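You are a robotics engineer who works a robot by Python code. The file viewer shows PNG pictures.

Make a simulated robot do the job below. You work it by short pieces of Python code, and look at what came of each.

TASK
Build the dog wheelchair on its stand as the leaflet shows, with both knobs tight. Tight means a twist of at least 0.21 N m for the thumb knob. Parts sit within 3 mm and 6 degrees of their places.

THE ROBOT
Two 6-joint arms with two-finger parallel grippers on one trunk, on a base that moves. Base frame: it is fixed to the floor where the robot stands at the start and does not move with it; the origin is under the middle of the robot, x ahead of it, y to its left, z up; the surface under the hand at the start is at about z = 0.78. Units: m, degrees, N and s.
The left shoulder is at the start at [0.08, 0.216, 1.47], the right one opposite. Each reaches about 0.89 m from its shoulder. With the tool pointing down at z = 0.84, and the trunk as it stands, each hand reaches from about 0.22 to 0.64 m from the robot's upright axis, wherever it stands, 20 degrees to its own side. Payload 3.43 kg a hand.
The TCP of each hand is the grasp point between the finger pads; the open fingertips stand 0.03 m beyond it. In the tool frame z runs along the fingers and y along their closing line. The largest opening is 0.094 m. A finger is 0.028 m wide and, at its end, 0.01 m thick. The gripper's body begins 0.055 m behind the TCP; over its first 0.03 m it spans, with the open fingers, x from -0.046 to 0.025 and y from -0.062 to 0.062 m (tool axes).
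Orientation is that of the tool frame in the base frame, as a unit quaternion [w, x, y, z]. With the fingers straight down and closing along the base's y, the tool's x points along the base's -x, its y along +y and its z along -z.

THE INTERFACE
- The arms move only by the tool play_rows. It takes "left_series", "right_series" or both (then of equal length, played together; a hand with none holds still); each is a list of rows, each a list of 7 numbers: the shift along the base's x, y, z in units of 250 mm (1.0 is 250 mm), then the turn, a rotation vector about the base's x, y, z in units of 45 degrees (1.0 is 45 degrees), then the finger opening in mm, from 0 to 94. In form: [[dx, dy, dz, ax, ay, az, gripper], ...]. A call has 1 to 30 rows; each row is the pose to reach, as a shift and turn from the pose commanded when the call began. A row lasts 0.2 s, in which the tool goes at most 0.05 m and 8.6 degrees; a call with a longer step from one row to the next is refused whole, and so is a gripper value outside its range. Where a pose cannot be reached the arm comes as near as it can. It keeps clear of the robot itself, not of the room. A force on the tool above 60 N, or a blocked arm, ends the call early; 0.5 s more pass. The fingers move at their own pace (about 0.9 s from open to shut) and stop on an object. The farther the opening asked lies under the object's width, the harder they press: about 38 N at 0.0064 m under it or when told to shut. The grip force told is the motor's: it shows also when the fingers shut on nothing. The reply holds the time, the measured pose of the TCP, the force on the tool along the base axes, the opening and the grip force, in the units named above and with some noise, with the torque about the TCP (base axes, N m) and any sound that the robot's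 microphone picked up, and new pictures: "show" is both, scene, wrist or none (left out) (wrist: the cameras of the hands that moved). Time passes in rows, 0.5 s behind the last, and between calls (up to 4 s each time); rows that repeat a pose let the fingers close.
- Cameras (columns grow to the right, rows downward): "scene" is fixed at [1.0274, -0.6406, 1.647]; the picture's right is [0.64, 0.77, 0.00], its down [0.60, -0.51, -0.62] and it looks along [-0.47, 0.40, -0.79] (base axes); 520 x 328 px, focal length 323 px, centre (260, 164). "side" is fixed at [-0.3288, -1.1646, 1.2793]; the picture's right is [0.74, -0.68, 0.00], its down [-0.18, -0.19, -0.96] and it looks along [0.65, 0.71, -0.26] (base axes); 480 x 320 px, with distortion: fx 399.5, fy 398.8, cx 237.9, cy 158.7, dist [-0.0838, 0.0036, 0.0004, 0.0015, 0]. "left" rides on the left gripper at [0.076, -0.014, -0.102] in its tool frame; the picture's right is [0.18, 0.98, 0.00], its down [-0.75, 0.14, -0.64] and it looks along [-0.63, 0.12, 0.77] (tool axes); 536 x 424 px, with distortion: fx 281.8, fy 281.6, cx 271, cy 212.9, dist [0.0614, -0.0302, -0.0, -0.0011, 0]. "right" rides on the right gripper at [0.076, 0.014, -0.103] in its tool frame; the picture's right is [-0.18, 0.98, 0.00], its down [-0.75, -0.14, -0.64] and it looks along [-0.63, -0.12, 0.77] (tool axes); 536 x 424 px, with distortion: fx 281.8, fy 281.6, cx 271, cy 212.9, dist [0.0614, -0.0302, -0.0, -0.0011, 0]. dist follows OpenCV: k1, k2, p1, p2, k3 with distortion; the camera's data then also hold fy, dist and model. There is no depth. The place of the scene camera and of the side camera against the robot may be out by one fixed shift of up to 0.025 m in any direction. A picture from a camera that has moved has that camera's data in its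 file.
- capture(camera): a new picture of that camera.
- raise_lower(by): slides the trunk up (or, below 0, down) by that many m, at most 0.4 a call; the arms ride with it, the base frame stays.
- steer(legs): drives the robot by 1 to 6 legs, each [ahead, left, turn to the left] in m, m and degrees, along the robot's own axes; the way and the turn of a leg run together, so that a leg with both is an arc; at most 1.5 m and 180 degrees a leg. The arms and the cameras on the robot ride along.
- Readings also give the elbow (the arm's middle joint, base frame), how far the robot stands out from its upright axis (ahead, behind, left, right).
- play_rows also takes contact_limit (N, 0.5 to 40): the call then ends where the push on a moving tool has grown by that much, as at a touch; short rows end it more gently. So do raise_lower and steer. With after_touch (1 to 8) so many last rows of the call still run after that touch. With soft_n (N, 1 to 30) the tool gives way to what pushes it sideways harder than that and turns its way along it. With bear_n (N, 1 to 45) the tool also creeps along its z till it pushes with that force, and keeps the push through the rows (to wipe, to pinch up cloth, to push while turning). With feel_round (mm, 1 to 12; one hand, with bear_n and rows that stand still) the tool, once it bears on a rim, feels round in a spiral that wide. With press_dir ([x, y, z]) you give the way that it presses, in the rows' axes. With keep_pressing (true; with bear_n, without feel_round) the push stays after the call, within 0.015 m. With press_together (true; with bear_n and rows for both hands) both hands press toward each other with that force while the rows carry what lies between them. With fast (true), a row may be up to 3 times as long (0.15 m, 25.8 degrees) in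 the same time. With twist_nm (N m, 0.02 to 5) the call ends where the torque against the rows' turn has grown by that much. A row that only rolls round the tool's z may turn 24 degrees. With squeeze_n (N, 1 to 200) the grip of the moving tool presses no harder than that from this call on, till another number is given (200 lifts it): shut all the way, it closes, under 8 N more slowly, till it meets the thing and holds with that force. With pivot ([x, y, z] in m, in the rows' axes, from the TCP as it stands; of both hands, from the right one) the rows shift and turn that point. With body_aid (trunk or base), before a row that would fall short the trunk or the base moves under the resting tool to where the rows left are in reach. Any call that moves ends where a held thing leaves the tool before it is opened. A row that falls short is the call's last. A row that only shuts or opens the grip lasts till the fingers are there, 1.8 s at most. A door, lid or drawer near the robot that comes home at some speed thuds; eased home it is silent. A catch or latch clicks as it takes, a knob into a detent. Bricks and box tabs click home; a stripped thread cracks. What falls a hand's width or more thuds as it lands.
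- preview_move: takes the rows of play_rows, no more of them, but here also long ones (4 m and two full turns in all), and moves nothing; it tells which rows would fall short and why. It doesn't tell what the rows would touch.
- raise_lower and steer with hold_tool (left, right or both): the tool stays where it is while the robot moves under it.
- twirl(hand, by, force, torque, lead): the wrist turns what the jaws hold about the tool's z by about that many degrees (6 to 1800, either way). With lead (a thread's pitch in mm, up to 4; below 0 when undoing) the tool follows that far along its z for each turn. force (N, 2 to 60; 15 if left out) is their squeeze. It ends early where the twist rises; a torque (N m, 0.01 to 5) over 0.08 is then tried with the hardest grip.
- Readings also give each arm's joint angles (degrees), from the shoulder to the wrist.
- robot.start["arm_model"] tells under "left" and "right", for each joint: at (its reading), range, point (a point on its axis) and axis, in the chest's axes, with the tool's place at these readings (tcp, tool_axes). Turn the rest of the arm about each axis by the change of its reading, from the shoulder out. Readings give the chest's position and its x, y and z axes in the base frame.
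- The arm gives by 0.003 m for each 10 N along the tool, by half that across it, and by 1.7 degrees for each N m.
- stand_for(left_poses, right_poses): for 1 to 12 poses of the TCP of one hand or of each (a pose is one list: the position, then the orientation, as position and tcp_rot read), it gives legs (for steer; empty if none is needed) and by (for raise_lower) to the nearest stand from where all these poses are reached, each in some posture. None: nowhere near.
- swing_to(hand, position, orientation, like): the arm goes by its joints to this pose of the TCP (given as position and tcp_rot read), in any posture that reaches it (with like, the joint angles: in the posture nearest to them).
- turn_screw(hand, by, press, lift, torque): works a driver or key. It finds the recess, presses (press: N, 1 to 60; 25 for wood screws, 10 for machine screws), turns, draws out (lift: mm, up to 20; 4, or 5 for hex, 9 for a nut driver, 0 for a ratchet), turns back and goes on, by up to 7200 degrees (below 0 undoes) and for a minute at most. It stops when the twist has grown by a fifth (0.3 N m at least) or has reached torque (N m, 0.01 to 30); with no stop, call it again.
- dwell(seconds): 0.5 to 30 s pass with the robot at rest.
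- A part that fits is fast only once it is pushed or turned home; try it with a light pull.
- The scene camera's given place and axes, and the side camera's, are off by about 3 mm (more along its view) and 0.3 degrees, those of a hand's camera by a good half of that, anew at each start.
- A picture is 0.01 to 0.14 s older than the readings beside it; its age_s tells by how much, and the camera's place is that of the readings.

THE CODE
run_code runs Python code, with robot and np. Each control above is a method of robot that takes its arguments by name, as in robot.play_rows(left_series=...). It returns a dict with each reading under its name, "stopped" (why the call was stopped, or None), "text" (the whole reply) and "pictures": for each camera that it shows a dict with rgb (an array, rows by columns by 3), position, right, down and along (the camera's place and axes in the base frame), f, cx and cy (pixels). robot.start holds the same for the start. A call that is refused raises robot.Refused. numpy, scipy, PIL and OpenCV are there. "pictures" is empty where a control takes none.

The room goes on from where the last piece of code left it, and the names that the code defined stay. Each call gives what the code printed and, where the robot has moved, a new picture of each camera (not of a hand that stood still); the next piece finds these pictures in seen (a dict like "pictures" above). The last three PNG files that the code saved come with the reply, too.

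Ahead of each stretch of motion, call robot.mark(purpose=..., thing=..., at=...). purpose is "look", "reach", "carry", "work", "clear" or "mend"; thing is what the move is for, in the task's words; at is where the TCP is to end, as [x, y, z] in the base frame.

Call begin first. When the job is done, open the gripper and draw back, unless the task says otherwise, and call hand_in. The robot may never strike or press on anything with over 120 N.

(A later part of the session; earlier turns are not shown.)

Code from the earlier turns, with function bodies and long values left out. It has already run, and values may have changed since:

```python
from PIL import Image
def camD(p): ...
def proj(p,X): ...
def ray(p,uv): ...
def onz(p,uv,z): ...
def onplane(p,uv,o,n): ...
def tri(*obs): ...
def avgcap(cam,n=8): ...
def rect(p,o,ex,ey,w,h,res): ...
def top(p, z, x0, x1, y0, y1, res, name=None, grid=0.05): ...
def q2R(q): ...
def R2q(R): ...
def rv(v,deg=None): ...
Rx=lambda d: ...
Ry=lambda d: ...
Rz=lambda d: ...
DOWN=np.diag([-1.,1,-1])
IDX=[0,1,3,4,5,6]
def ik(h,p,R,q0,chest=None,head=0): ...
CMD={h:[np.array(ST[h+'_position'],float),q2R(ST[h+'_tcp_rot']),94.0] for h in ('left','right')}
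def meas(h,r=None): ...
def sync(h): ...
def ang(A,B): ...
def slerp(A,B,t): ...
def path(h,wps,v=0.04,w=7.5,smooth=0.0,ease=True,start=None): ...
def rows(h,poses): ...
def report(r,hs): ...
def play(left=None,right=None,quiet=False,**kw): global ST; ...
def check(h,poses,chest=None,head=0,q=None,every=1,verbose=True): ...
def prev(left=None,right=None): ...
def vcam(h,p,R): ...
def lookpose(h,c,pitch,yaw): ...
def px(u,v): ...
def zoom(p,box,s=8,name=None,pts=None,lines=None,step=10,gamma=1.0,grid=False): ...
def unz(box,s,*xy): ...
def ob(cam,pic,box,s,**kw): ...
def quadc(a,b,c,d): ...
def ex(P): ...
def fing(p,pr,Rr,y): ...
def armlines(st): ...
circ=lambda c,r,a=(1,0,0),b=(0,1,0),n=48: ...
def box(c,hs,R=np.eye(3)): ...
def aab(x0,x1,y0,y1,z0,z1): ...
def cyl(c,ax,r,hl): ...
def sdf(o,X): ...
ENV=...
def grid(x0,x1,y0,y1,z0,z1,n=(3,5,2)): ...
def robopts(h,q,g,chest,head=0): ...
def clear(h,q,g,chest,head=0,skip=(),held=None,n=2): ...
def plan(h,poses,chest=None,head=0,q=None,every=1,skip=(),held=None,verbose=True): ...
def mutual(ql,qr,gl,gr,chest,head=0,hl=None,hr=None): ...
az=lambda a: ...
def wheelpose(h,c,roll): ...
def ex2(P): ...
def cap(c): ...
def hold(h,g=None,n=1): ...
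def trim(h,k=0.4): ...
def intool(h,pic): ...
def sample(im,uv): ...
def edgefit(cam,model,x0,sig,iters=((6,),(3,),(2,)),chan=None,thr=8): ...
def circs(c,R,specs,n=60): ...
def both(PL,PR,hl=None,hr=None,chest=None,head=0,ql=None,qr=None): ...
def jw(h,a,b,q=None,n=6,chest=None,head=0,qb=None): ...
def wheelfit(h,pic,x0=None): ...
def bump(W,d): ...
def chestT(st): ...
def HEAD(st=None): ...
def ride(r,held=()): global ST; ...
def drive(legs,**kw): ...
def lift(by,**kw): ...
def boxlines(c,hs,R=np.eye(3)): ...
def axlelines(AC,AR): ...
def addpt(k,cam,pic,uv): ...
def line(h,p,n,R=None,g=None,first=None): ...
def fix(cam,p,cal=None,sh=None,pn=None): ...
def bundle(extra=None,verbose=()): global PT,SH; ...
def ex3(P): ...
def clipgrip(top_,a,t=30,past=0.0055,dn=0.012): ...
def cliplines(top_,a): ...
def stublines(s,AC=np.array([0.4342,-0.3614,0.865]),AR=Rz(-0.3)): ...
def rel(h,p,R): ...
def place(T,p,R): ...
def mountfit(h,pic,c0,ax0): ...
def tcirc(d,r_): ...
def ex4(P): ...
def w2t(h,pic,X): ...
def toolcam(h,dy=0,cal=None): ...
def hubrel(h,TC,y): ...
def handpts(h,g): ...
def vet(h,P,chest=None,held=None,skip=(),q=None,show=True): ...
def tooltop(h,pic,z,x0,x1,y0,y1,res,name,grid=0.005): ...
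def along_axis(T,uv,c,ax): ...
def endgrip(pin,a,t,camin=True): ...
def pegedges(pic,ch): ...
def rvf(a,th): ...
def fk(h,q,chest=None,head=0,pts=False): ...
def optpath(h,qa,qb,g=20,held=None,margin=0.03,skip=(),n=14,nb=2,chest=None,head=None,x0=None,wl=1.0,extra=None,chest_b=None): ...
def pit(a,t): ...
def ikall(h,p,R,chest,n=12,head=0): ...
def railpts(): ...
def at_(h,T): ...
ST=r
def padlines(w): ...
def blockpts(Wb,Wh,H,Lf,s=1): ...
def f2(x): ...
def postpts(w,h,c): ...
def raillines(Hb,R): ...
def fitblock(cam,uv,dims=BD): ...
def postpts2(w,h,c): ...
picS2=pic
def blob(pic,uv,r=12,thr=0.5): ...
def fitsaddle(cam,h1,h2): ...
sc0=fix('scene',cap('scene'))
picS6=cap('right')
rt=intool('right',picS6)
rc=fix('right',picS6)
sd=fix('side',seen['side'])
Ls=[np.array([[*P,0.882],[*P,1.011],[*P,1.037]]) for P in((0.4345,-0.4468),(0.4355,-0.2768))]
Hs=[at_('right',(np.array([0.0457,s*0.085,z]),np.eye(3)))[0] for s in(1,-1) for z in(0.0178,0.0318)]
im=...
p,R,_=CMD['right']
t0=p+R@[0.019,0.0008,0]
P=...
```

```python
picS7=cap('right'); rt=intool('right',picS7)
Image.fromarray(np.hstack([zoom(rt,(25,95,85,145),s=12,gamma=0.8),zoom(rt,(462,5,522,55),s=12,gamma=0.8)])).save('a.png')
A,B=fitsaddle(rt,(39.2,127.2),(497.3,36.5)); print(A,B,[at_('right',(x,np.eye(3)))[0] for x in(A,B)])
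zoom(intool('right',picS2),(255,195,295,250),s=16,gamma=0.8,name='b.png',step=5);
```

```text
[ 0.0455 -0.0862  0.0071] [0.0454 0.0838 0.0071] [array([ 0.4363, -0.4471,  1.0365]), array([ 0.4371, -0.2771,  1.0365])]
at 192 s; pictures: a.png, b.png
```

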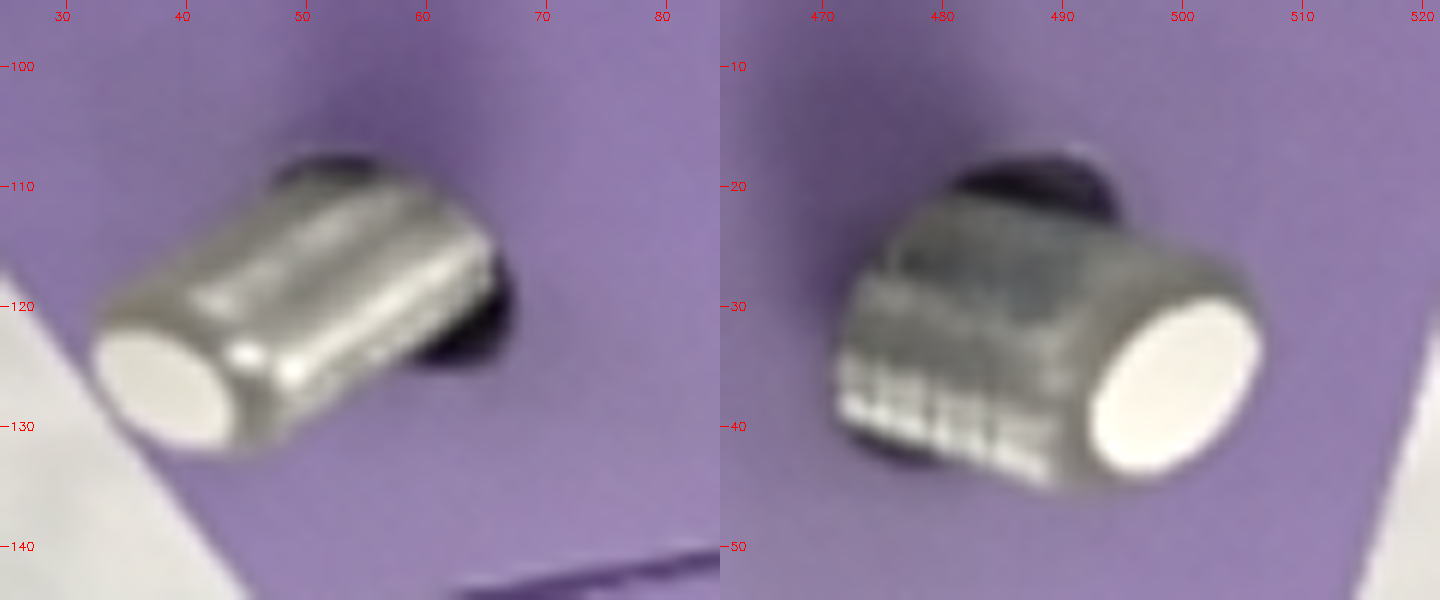

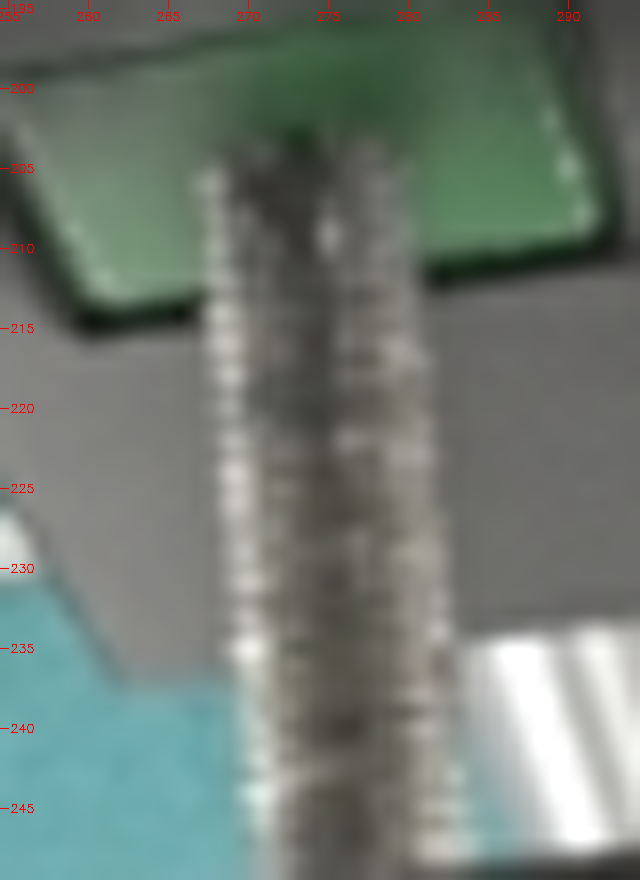

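```python
A,B=fitsaddle(rt,(38,127),(499.3,36.7)); SG,SR=[at_('right',(x,np.eye(3)))[0] for x in(A,B)]; print(SG,SR)
ENV['saddle']=aab(0.424,0.473,-0.461,-0.263,1.01,1.026); ENV['rings']=aab(0.45,0.518,-0.432,-0.292,1.008,1.026)
ENV['studG']=cyl([*SG[:2],1.0225],[0,0,1],0.003,0.015); ENV['studR']=cyl([*SR[:2],1.0225],[0,0,1],0.003,0.015)
HK=np.array([[r_*np.cos(t),r_*np.sin(t),z] for t in np.linspace(0,2*np.pi,9)[:-1] for r_,z in((0.015,0.0174),(0.015,0.028),(0.007,0.0335))])
p,R,_=CMD['right']
parkR=(np.array([0.585,-0.73,1.09]),Rz(-5)@DOWN,46)
PR=[(p,R,46)]+path('right',[(p+[0.001,0,0.028],R,46),(p+[0.03,-0.02,0.04],R,46),(np.array([0.555,-0.48,1.09]),R,46),(np.array([0.585,-0.61,1.09]),R,46),parkR],start=(p,R,46),smooth=0.5,v=0.035)
yK=53; RK=Rz(yK)@DOWN
lookK=np.r_[SG[:2],1.079]-RK@[0.024,0,0]
pL,RL_,_=CMD['left']
wl=[(np.array([0.45,-0.125,1.0]),Rz(12)@DOWN,0),(np.array([0.535,-0.16,1.075]),Rz(25)@DOWN,0),(np.array([0.545,-0.27,1.088]),Rz(38)@DOWN,0),(np.array([0.50,-0.37,1.086]),Rz(49)@DOWN,0),(lookK,RK,0)]
PL=hold('left',n=3)+path('left',wl,smooth=1.0,v=0.032)
print(len(PL),len(PR))
vet('right',PR,skip=('rings','saddle')); vet('left',[(a,b,29) for a,b,c in PL],held=HK); both(PL,PR,head=HEAD())
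n=max(len(PL),len(PR)); r=prev(left=PL+[PL[-1]]*(n-len(PL))+[(np.r_[SG[:2],1.075],RK,0)],right=PR+[PR[-1]]*(n+1-len(PR)))
qr=plan('right',PR,head=HEAD(),verbose=False); ql=plan('left',PL,head=HEAD(),verbose=False); ch=np.array(ST['chest position'])
for y_ in range(-200,100,40):
    q,e=ik('left',np.r_[SG[:2],1.07],Rz(y_)@DOWN,np.r_[ql[:6],y_+38],ch,HEAD()); print(y_,np.round(q[IDX]),round(e),mutual(q,qr,37,46,ch,HEAD()))
```

```text
[ 0.436  -0.4468  1.0372] [ 0.4371 -0.2769  1.0372]
21 15
right rows 15 ikerr 0.0 j6 -114 dq 4 q [  16.   34.   75.    0. -109.  -11.] 38:rail1/fi 44:rail2/fi 47:rail2/fi 44:rail2/fi 46:rail2/fi 49:rail2/fi 50:rail2/fi 57:rail2/fi 78:rail2/fi 105:rail2/fi 134:rail2/fi 165:rail2/fi 195:rail2/fi 225:rail2/fi 238:rail2/fi
left rows 21 ikerr 0.0 j6 -114 dq 7 q [ -35.   23.   91.    0. -114.   88.] 44:wheelL/bo 44:wheelL/bo 44:wheelL/bo 54:wheelL/bo 62:wheelL/fi 69:saddle/bo 73:saddle/bo 79:saddle/bo 86:rail1/fi 84:rail1/fi 73:rail1/fi 56:rail1/fi 44:rail1/fi 40:rings/fi 31:rings/he 28:rings/he 27:rings/he 26:rings/he 24:rings/he 21:rings/he 15:studG/he
mutual (108, 'body', 'fore', 20) end (108, 'body', 'fore', 20)
every row is in reach
-200 [ -38.   22.   90.    0. -113. -162.] 0 (132, 'body', 'fore')
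-160 [ -38.   22.   90.    0. -113. -122.] 0 (131, 'body', 'fore')
-120 [ -38.   22.   90.    0. -113.  -82.] 0 (140, 'body', 'fore')
-80 [ -38.   22.   90.    0. -113.  -42.] 0 (135, 'body', 'fore')
-40 [ -38.   22.   90.    0. -113.   -2.] 0 (129, 'body', 'fore')
0 [ -38.   22.   90.    0. -113.   38.] 0 (123, 'body', 'upper')
40 [ -38.   22.   90.    0. -113.   78.] 0 (92, 'body', 'fore')
80 [ -38.   22.   90.    0. -113.  118.] 0 (91, 'body', 'fore')
at 194 s; pictures: scene, side
```

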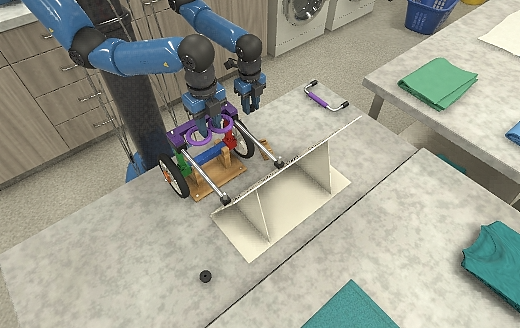

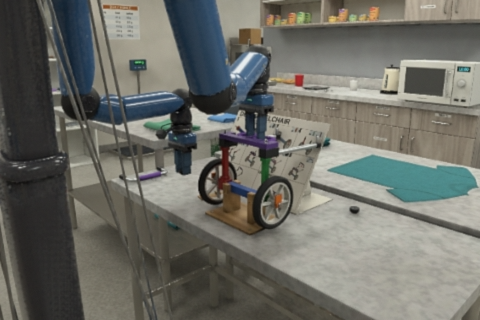

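```python
robot.mark(purpose='carry',thing='first knob',at=list(np.r_[SG[:2],1.071]))
r=play(left=PL,right=PR); trim('left'); trim('right')
picK=cap('left'); lt=intool('left',picK); lc=fix('left',picK)
zoom(lc,(225,70,325,215),s=7,name='a.png',gamma=0.7,step=10,lines=[np.array([SG-[0,0,0.0115],SG])])
print(meas('left'))
```

```text
left p [ 0.4505 -0.4277  1.0785] err [ 0.1 -0.  -0.5] ang 0.3 F [0.8, 0.1, 0.1] T [0.0, 0.0, -0.01] w 0.0288 gf 37.9 q [-35.3, 22.6, 0.0, 91.5, 0.0, -114.1, 87.8]
right p [ 0.5851 -0.7295  1.0893] err [ 0.1  0.5 -0.7] ang 0.3 F [0.0, 0.1, 0.7] T [0.04, 0.01, 0.0] w 0.0465 gf 0.0 q [15.6, 33.6, 0.0, 75.3, 0.1, -108.6, -10.4]
t 198.9 chest [-0.0208, -0.3687, 1.5082] stopped: None ["left joints allow a turn about the tool's z of: [260.0, -80.0]", "right joints allow a turn about the tool's z of: [180.0, -160.0]"]
(array([ 0.4505, -0.4277,  1.0785]), array([[-0.6057, -0.7957,  0.    ],
       [-0.7957,  0.6057,  0.    ],
       [-0.    ,  0.    , -1.    ]]))
at 199 s; pictures: scene, right, left, side, a.png
```

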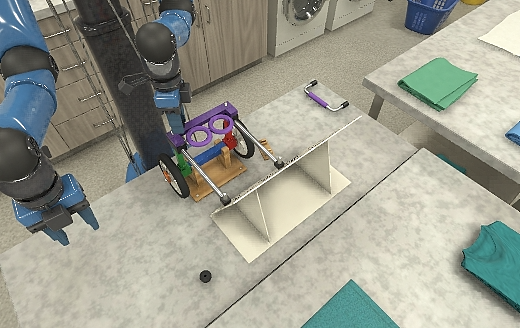

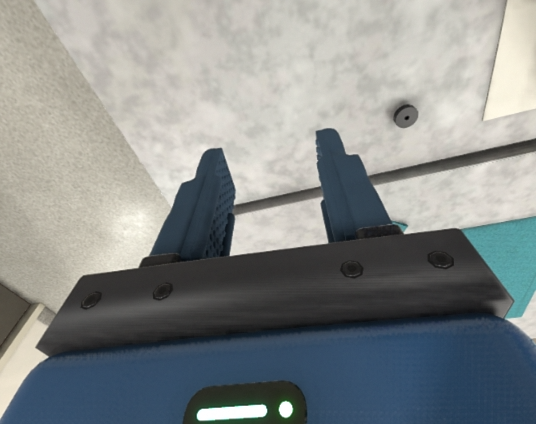

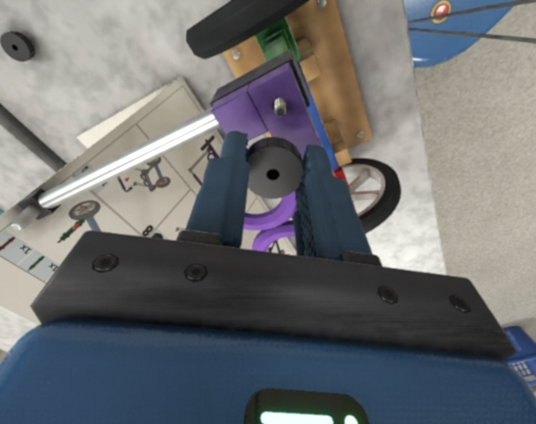

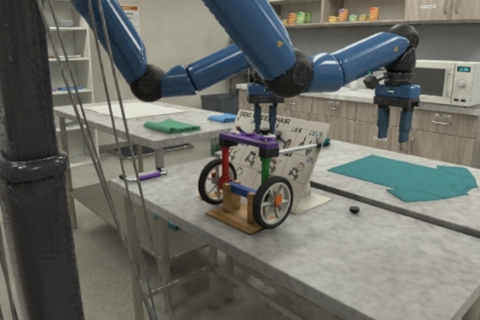

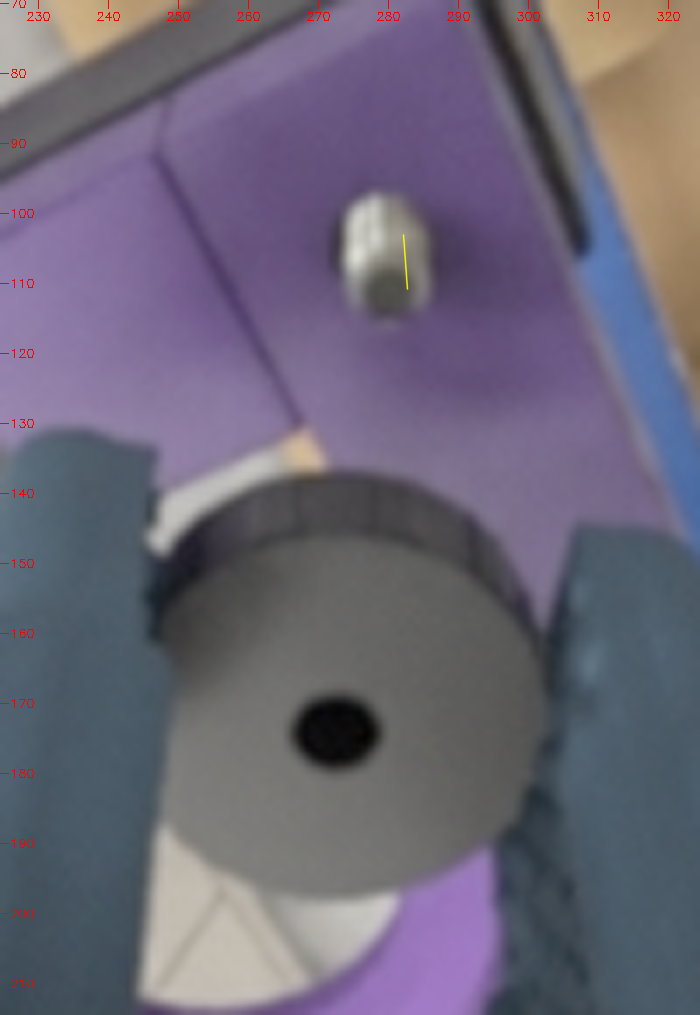

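```python
zs=CMD['left'][0][2]-1.0372
for z in(zs-0.001,zs,zs+0.001): print(np.round(onz(lt,(279.8,111.4),z),4))
hk=blob(picK,(272.6,174.2),10); print(hk,np.round(onz(lt,hk,0.018),4),np.round(onz(lt,hk,0.0174),4))
tooltop('left',picK,zs+0.0115,-0.0,0.06,-0.045,0.035,0.0001,'a.png',0.005);
```

```text
[ 0.0236 -0.0005  0.0406]
[ 0.0232 -0.0004  0.0416]
[ 0.0229 -0.0003  0.0426]
[272.6397 174.0651] [0.0005 0.0001 0.018 ] [0.0008 0.0001 0.0174]
at 199 s; pictures: a.png
```

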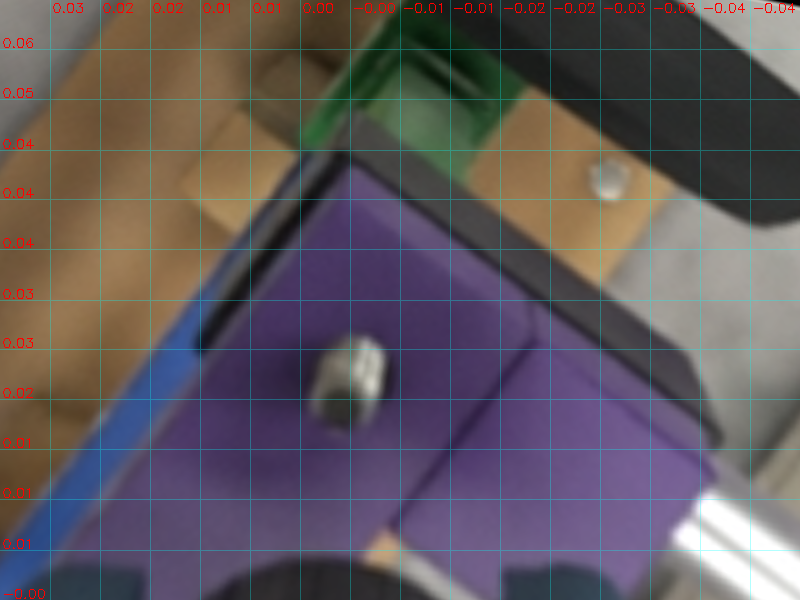

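```python
p,R,_=CMD['left']; t0=p+R@[0.0228,-0.0005,0]; t0[2]=p[2]
P=[(p+(t0-p)*0.35+[0,0,-0.0005],R,0),(p+(t0-p)*0.7+[0,0,-0.001],R,0),(p+(t0-p)*0.93+[0,0,-0.002],R,0),(t0+[0,0,-0.003],R,0)]+[(t0+[0,0,-d],R,0) for d in np.linspace(0.005,0.015,6)]
robot.mark(purpose='work',thing='first knob',at=list(P[-1][0]))
r=play(left=P,contact_limit=3)
print(meas('left')[0]-p)
sd=fix('side',cap('side')); sc=fix('scene',cap('scene'))
Image.fromarray(np.hstack([zoom(sd,(245,115,290,165),s=14,gamma=0.6),zoom(sc,(150,105,195,155),s=14,gamma=0.6)])).save('a.png')
```

```text
left p [ 0.4378 -0.4463  1.0642] err [ 0.7 -0.1  0.4] ang 0.4 F [-0.8, 0.0, 0.0] T [0.01, 0.04, 0.02] w 0.0288 gf 38.1 q [-37.9, 22.0, 0.0, 89.6, 0.0, -111.8, 90.4]
t 201.5 chest [-0.021, -0.3689, 1.5082] stopped: None ["left joints allow a turn about the tool's z of: [260.0, -80.0]"]
[-0.0126 -0.0186 -0.0146]
at 202 s; pictures: scene, left, side, a.png
```

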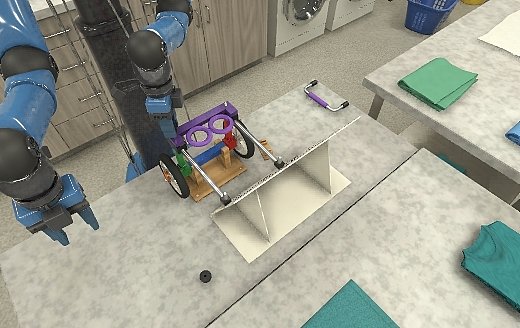

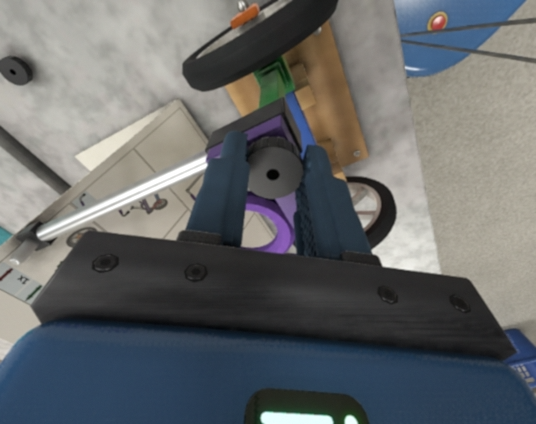

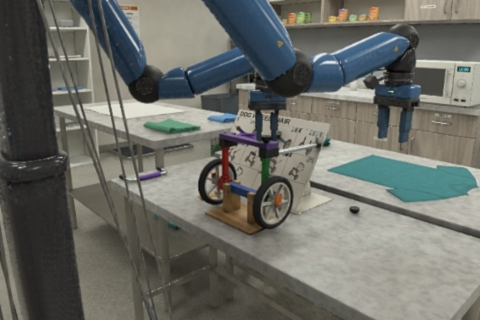

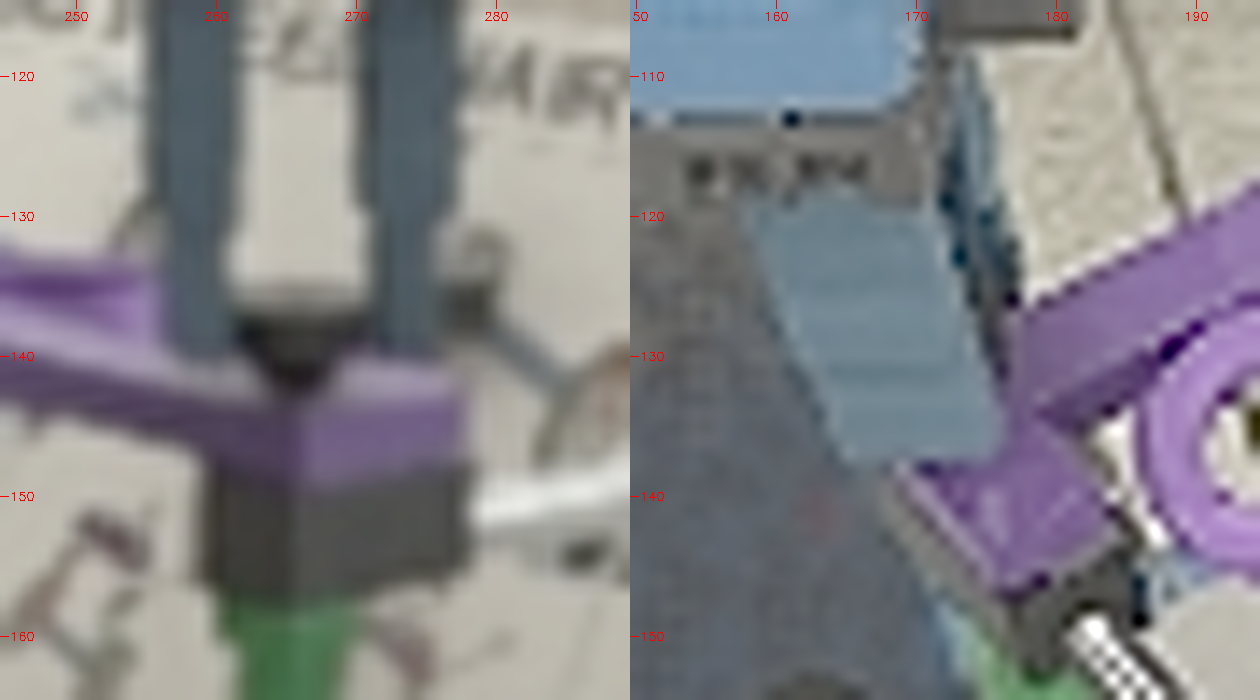

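```python
p,R,_=CMD['left']; ecc=np.array([0.0005,0.0001,0]); ax=p+R@ecc
P=[(p,R,0)]*2+[(ax-Rz(-a)@R@ecc,Rz(-a)@R,0) for a in np.linspace(0,250,13)[1:]]
robot.mark(purpose='work',thing='first knob',at=list(p-[0,0,0.005]))
z0=meas('left')[0][2]
r=play(left=P,bear_n=4,twist_nm=0.12)
print(meas('left')[0][2]-z0); print(r['text'][-700:])
```

```text
left p [ 0.4355 -0.447   1.0628] err [-0.8 -0.7 -1. ] ang 0.4 F [-1.9, -2.0, 3.1] T [-0.2, 0.21, 0.02] w 0.0288 gf 37.7 q [-37.9, 22.0, 0.0, 89.5, 0.2, -111.7, -159.4]
t 205.2 chest [-0.0213, -0.3684, 1.5082] stopped: None ["left joints allow a turn about the tool's z of: [10.0, -330.0]"]
-0.0014000000000000679
9, 22.0, 0.0, 89.5, 0.2, -111.7, -159.4]
left_elbow: [0.1962, -0.2574, 1.1864]
right_position: [0.5848, -0.7292, 1.0896]
right_tcp_rot: [0.003, 0.044, 0.999, 0.0]
right_ft_force: [0.3, -0.8, -0.1]
right_wrist_torque: [0.03, -0.02, 0.02]
right_grip_width: 0.0465
right_grasp_force: 0.1
right_joint angles: [15.6, 33.6, 0.0, 75.3, 0.1, -108.6, -10.4]
right_elbow: [0.2822, -0.6475, 1.2243]
left joints allow a turn about the tool's z of: [10.0, -330.0]
trunk travel left (down, up): [-0.84, 0.0]
robot x, y, heading: [-0.0226, -0.3704, 0.1]
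stands out: [0.652, 0.402, 0.341, 0.412]
chest position: [-0.0213, -0.3684, 1.5082]
chest axes: [[1.0, 0.0022, 0.0001], [-0.0022, 1.0, 0.0], [-0.0001, 0.0, 1.0]]
at 205 s; pictures: scene, left, side
```

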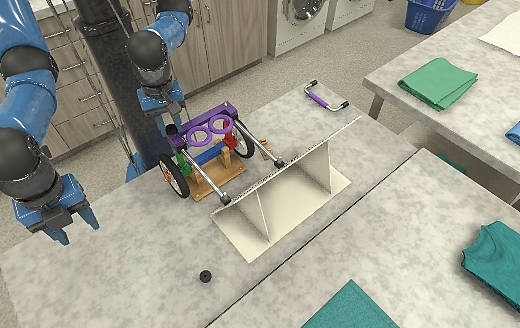

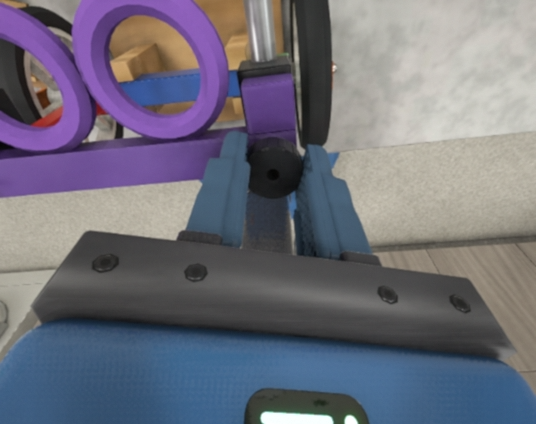

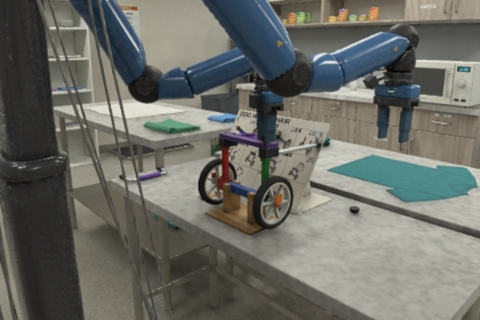

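```python
r=robot.twirl(hand='left',by=1800,lead=1.0,torque=0.30,force=15); ST=r
print(r['text']); sync('left'); CMD['left'][2]=ST['left_grip_width']*1000
```

```text
clock: 263.2
left_position: [0.4364, -0.4462, 1.059]
left_tcp_rot: [0.006, 0.997, -0.072, -0.002]
left_ft_force: [0.3, -0.8, 0.5]
left_mean force: [0.0, -0.08, -0.62]
left_wrist_torque: [-0.03, 0.04, -0.03]
left_grip_width: 0.0452
left_grasp_force: 0.0
left_joint angles: [-37.7, 21.6, 0.0, 89.7, 0.6, -110.9, -150.3]
left_elbow: [0.1922, -0.2565, 1.1853]
right_position: [0.585, -0.7293, 1.0894]
right_tcp_rot: [0.003, 0.044, 0.999, 0.0]
right_ft_force: [0.2, 0.7, -0.2]
right_mean force: [0.14, 0.32, -0.12]
right_wrist_torque: [0.01, -0.01, 0.0]
right_grip_width: 0.0465
right_grasp_force: 0.1
right_joint angles: [15.6, 33.6, 0.0, 75.3, 0.1, -108.6, -10.4]
right_elbow: [0.2822, -0.6475, 1.2243]
trunk travel left (down, up): [-0.84, 0.0]
robot x, y, heading: [-0.0226, -0.3705, 0.1]
stands out: [0.652, 0.402, 0.341, 0.412]
chest position: [-0.0209, -0.3684, 1.5082]
chest axes: [[1.0, 0.0021, -0.0002], [-0.0021, 1.0, 0.0], [0.0002, 0.0, 1.0]]
fingers rolled: 890.0
strokes: 6
at 263 s; pictures: scene, left, side
```

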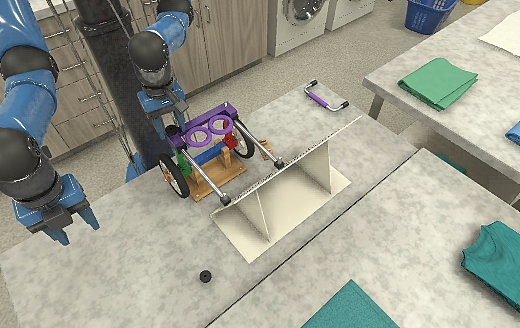

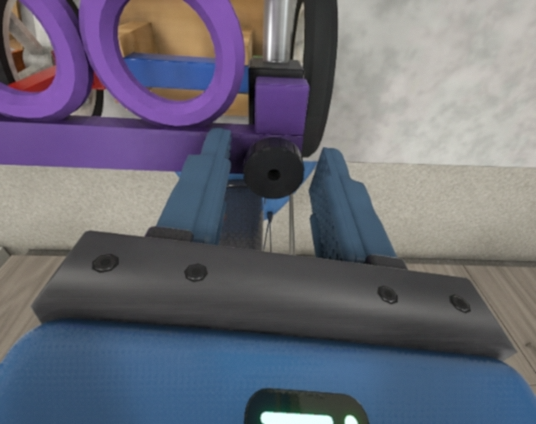

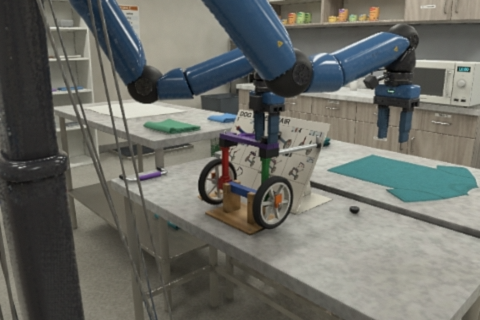

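```python
print({k:v for k,v in ST.items() if k in('stopped','fingers rolled','strokes')})
pic=cap('left'); lt=intool('left',pic)
zoom(lt,(225,100,325,215),s=8,name='a.png',gamma=0.45,step=10,lines=[circ(np.array([0,0,0.0174]),0.015,(1,0,0),(0,1,0),32)])
sd=fix('side',cap('side')); sc=fix('scene',cap('scene'))
Image.fromarray(np.hstack([zoom(sd,(245,115,330,165),s=12,gamma=0.6),zoom(sc,(150,105,195,155),s=12,gamma=0.6)])).save('b.png')
```

```text
{'stopped': None, 'fingers rolled': 890.0, 'strokes': 6}
at 263 s; pictures: a.png, b.png
```

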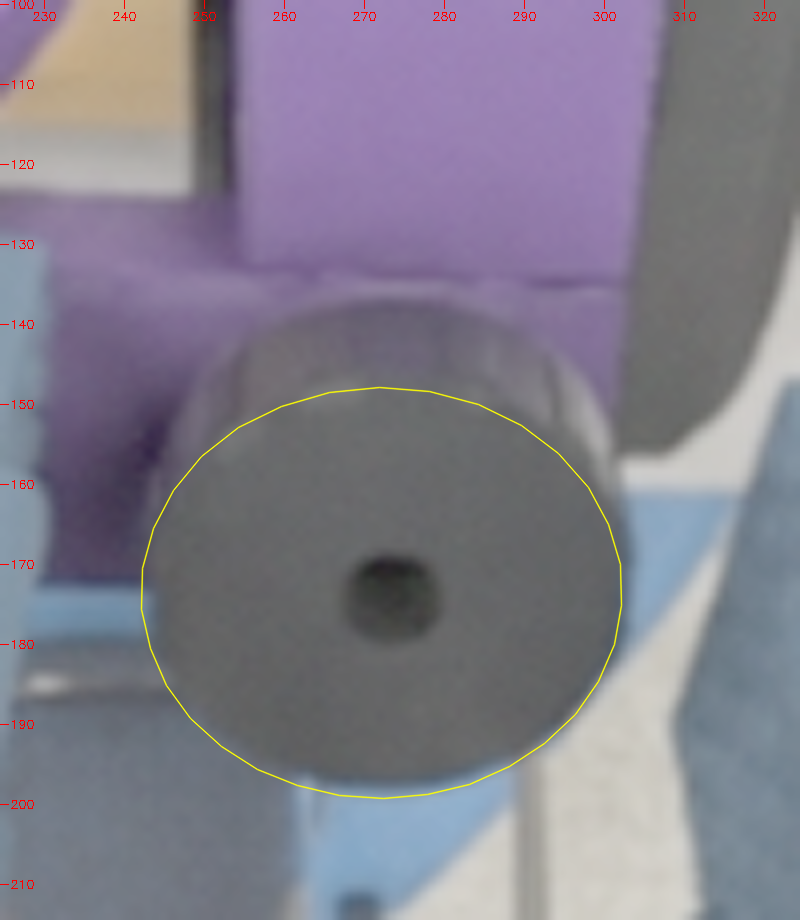

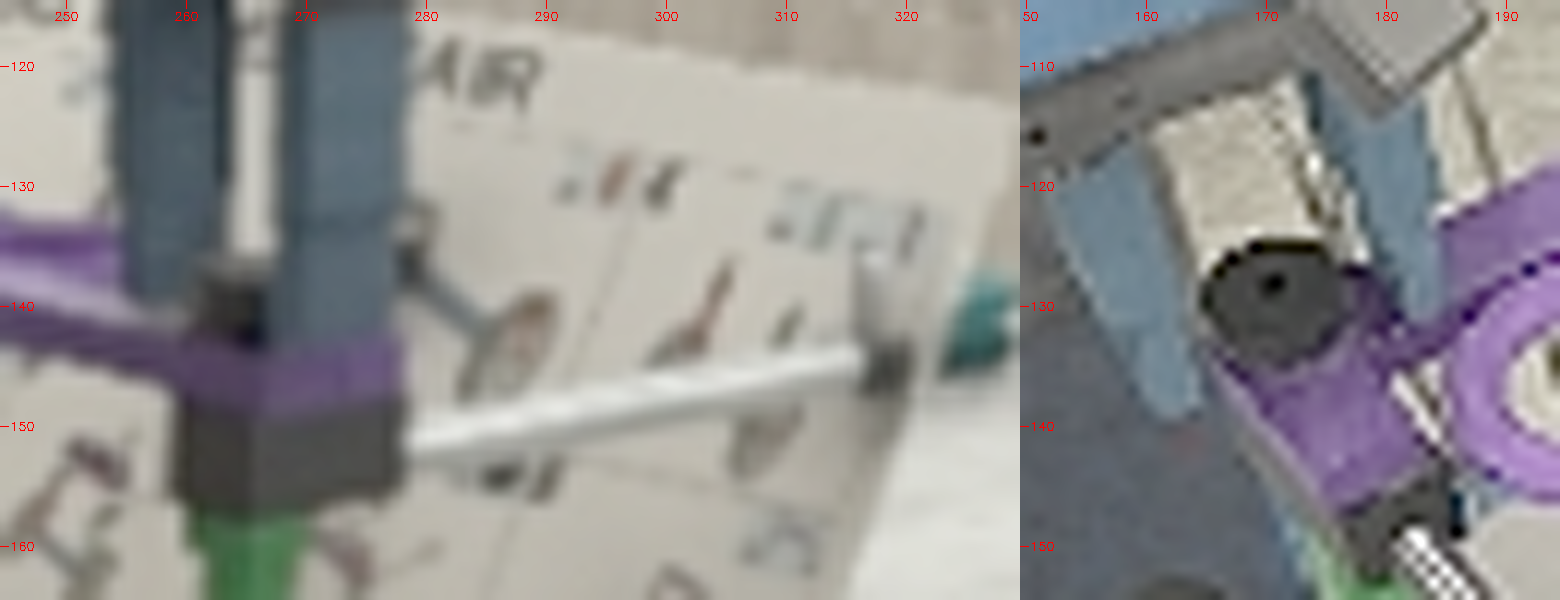

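```python
r=robot.twirl(hand='left',by=900,lead=1.0,torque=0.30,force=15); ST=r
print([l for l in r['text'].split('\n') if not l.startswith(('right_','chest','stands','trunk','robot'))]); sync('left'); CMD['left'][2]=ST['left_grip_width']*1000
```

```text
['clock: 295.8', 'left_position: [0.4364, -0.4453, 1.0582]', 'left_tcp_rot: [0.004, 0.843, 0.538, -0.005]', 'left_ft_force: [0.4, -0.6, 1.2]', 'left_wrist_torque: [0.06, -0.01, -0.04]', 'left_grip_width: 0.0284', 'left_grasp_force: 29.5', 'left_joint angles: [-37.6, 21.5, 0.0, 89.5, 0.8, -110.7, -77.1]', 'left_elbow: [0.1922, -0.2565, 1.1853]', 'heard: pop', 'fingers rolled: 286.0', 'strokes: 4', 'stopped: it has come off its thread and is still held']
at 296 s; pictures: scene, left, side
```

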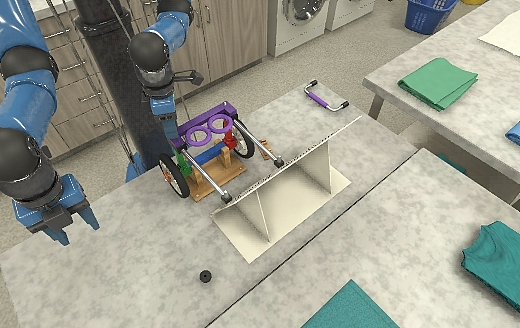

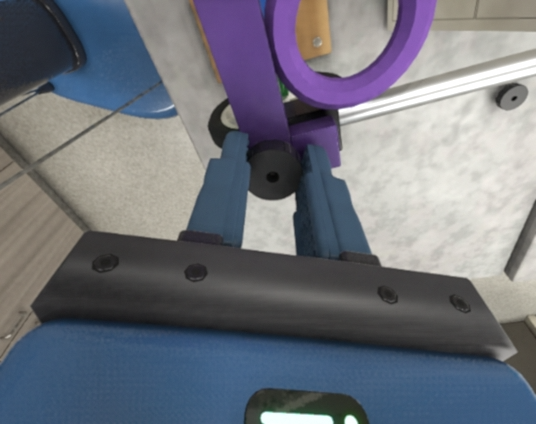

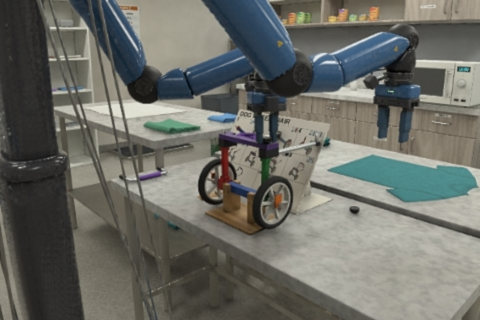

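```python
sdA,scA=sd,sc
sd=fix('side',cap('side')); sc=fix('scene',cap('scene'))
Image.fromarray(np.hstack([zoom(c,(195,115,330,240),s=6,gamma=0.6,step=20) for c in(sdA,sd)])).save('a.png')
Image.fromarray(np.hstack([zoom(c,(150,95,295,215),s=6,gamma=0.6,step=20) for c in(scA,sc)])).save('b.png')
pic=cap('left'); lt=intool('left',pic)
zoom(lt,(200,60,380,215),s=6,name='c.png',gamma=0.45,step=10,lines=[circ(np.array([0,0,0.0174]),0.015,(1,0,0),(0,1,0),32)])
print(r['text'])
```

```text
clock: 295.8
left_position: [0.4364, -0.4453, 1.0582]
left_tcp_rot: [0.004, 0.843, 0.538, -0.005]
left_ft_force: [0.4, -0.6, 1.2]
left_wrist_torque: [0.06, -0.01, -0.04]
left_grip_width: 0.0284
left_grasp_force: 29.5
left_joint angles: [-37.6, 21.5, 0.0, 89.5, 0.8, -110.7, -77.1]
left_elbow: [0.1922, -0.2565, 1.1853]
right_position: [0.585, -0.7294, 1.0894]
right_tcp_rot: [0.003, 0.044, 0.999, 0.0]
right_ft_force: [-1.0, 0.0, -1.0]
right_wrist_torque: [-0.03, -0.03, -0.02]
right_grip_width: 0.0465
right_grasp_force: 0.1
right_joint angles: [15.6, 33.6, 0.0, 75.3, 0.1, -108.6, -10.4]
right_elbow: [0.2822, -0.6475, 1.2243]
trunk travel left (down, up): [-0.84, 0.0]
robot x, y, heading: [-0.0226, -0.3705, 0.1]
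stands out: [0.652, 0.402, 0.341, 0.412]
chest position: [-0.0209, -0.3685, 1.5082]
chest axes: [[1.0, 0.0021, -0.0002], [-0.0021, 1.0, 0.0001], [0.0002, -0.0001, 1.0]]
heard: pop
fingers rolled: 286.0
strokes: 4
stopped: it has come off its thread and is still held
at 296 s; pictures: a.png, b.png, c.png
```

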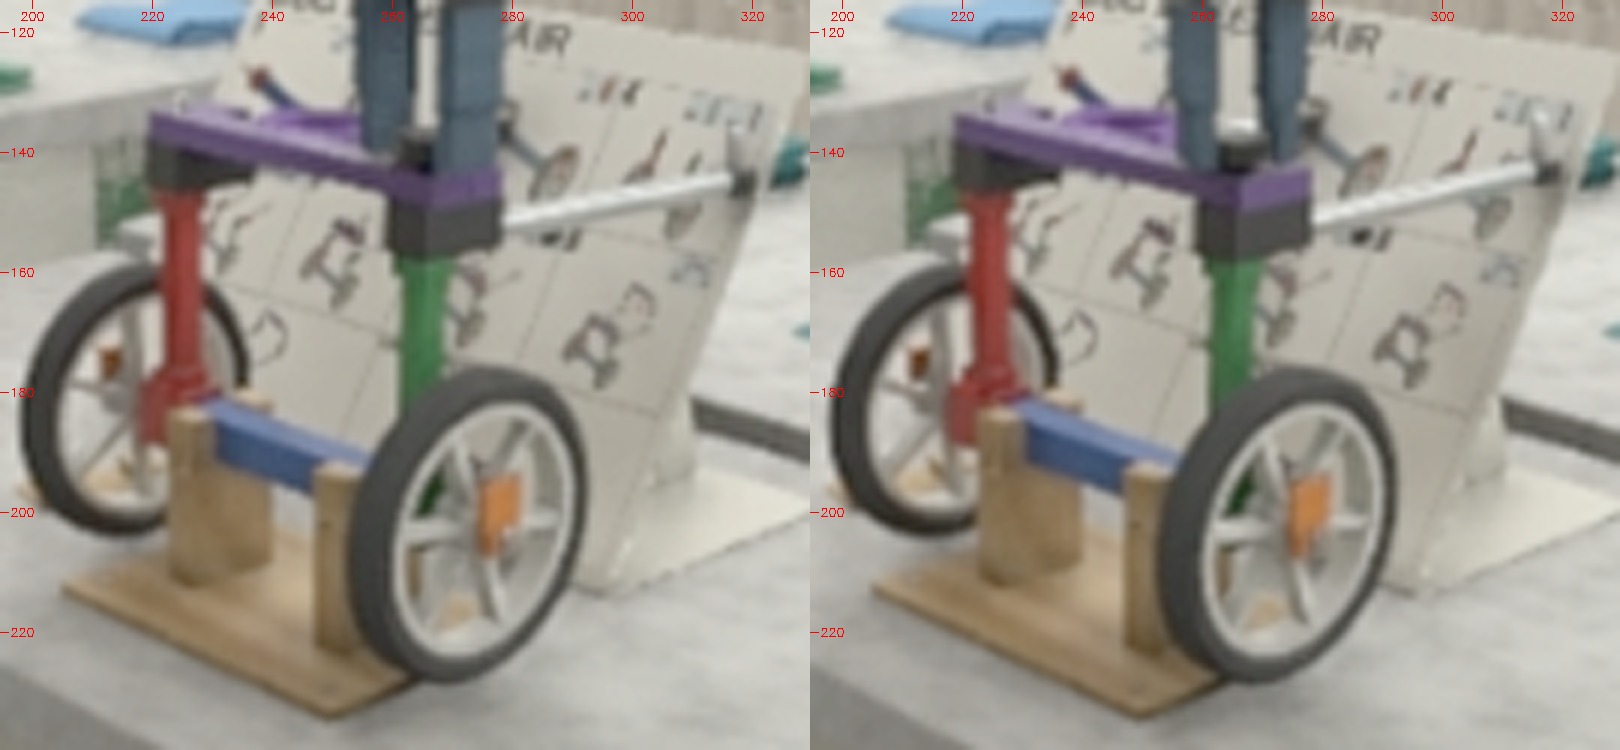

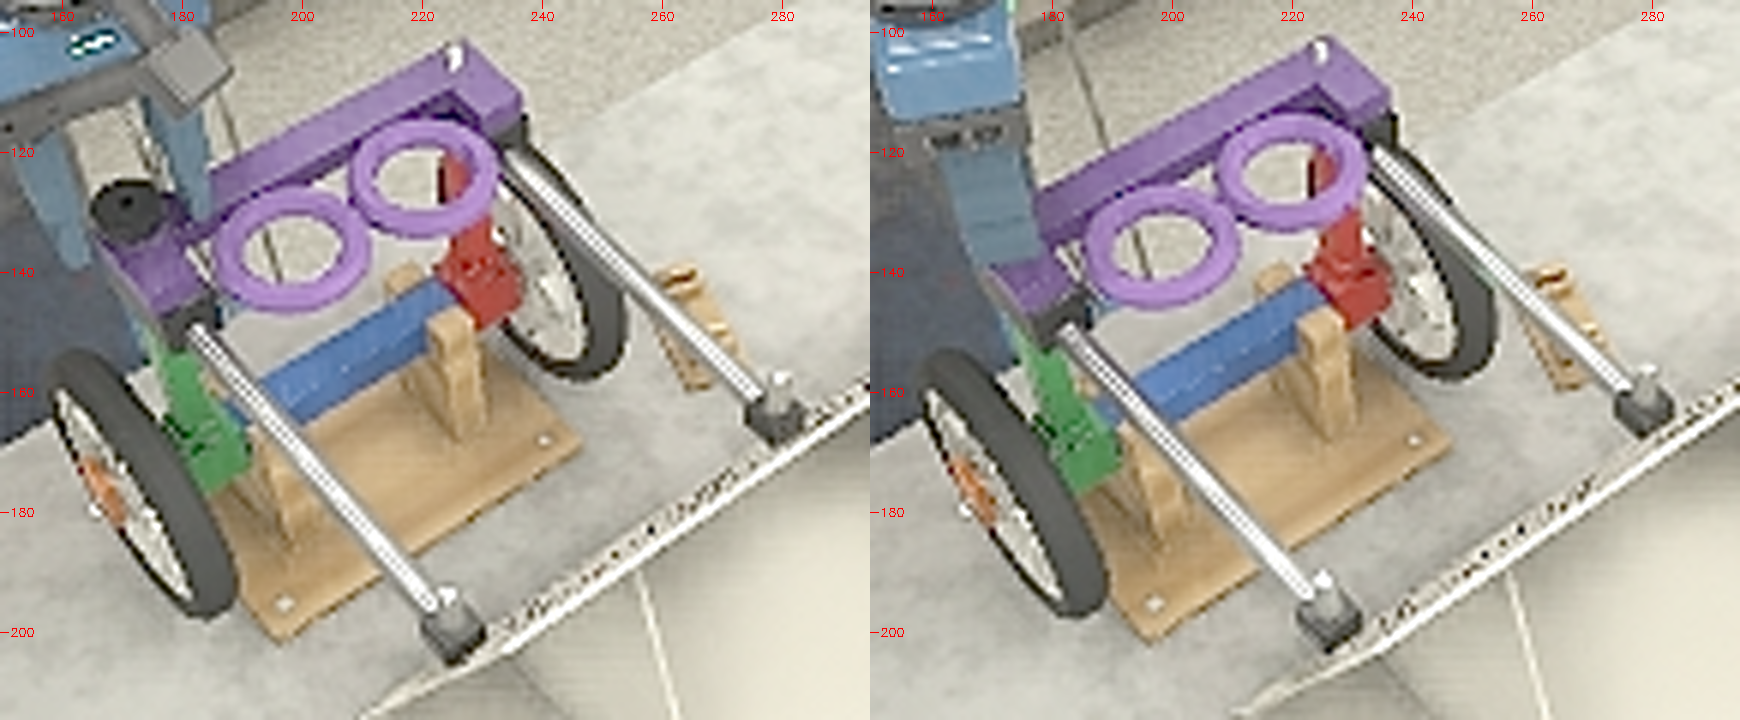

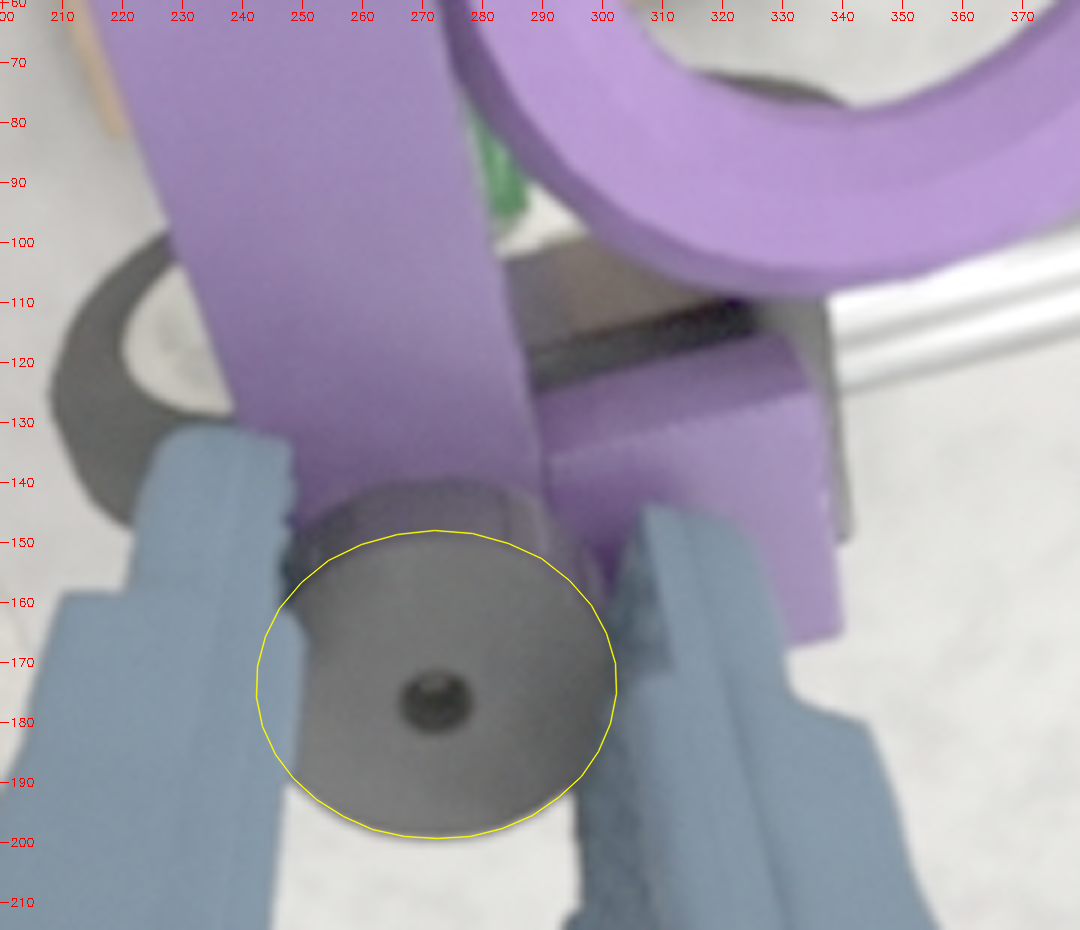

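```python
p,R,_=CMD['left']; CMD['left'][2]=0
robot.mark(purpose='mend',thing='first knob',at=list(p))
r=play(left=[(p+[0,0,0.001],R,0),(p+[0,0,0.002],R,0)]+[(p+[0,0,0.002],R,0)]*3,contact_limit=6)
print(ST.get('left_mean force'))
sdB,scB,picB_=sd,sc,pic
sd=fix('side',cap('side')); sc=fix('scene',cap('scene')); pic=cap('left')
Image.fromarray(np.hstack([zoom(c,(240,120,300,225),s=9,gamma=0.6,step=10) for c in(sdB,sd)])).save('a.png')
Image.fromarray(np.hstack([zoom(intool('left',c),(200,0,380,215),s=4,gamma=0.5,step=20) for c in(picB_,pic)])).save('b.png')
```

```text
left p [ 0.4384 -0.4453  1.0589] err [ 2.   0.  -1.3] ang 0.1 F [-0.4, -0.3, -3.5] T [-0.04, 0.05, -0.08] w 0.0283 gf 37.6 q [-37.5, 21.6, 0.0, 89.5, 0.9, -110.9, -77.2]
t 297.0 chest [-0.0205, -0.3684, 1.5082] stopped: None ["left joints allow a turn about the tool's z of: [90.0, -250.0]"]
[0.01, 0.46, -3.0]
at 297 s; pictures: scene, side, a.png, b.png
```

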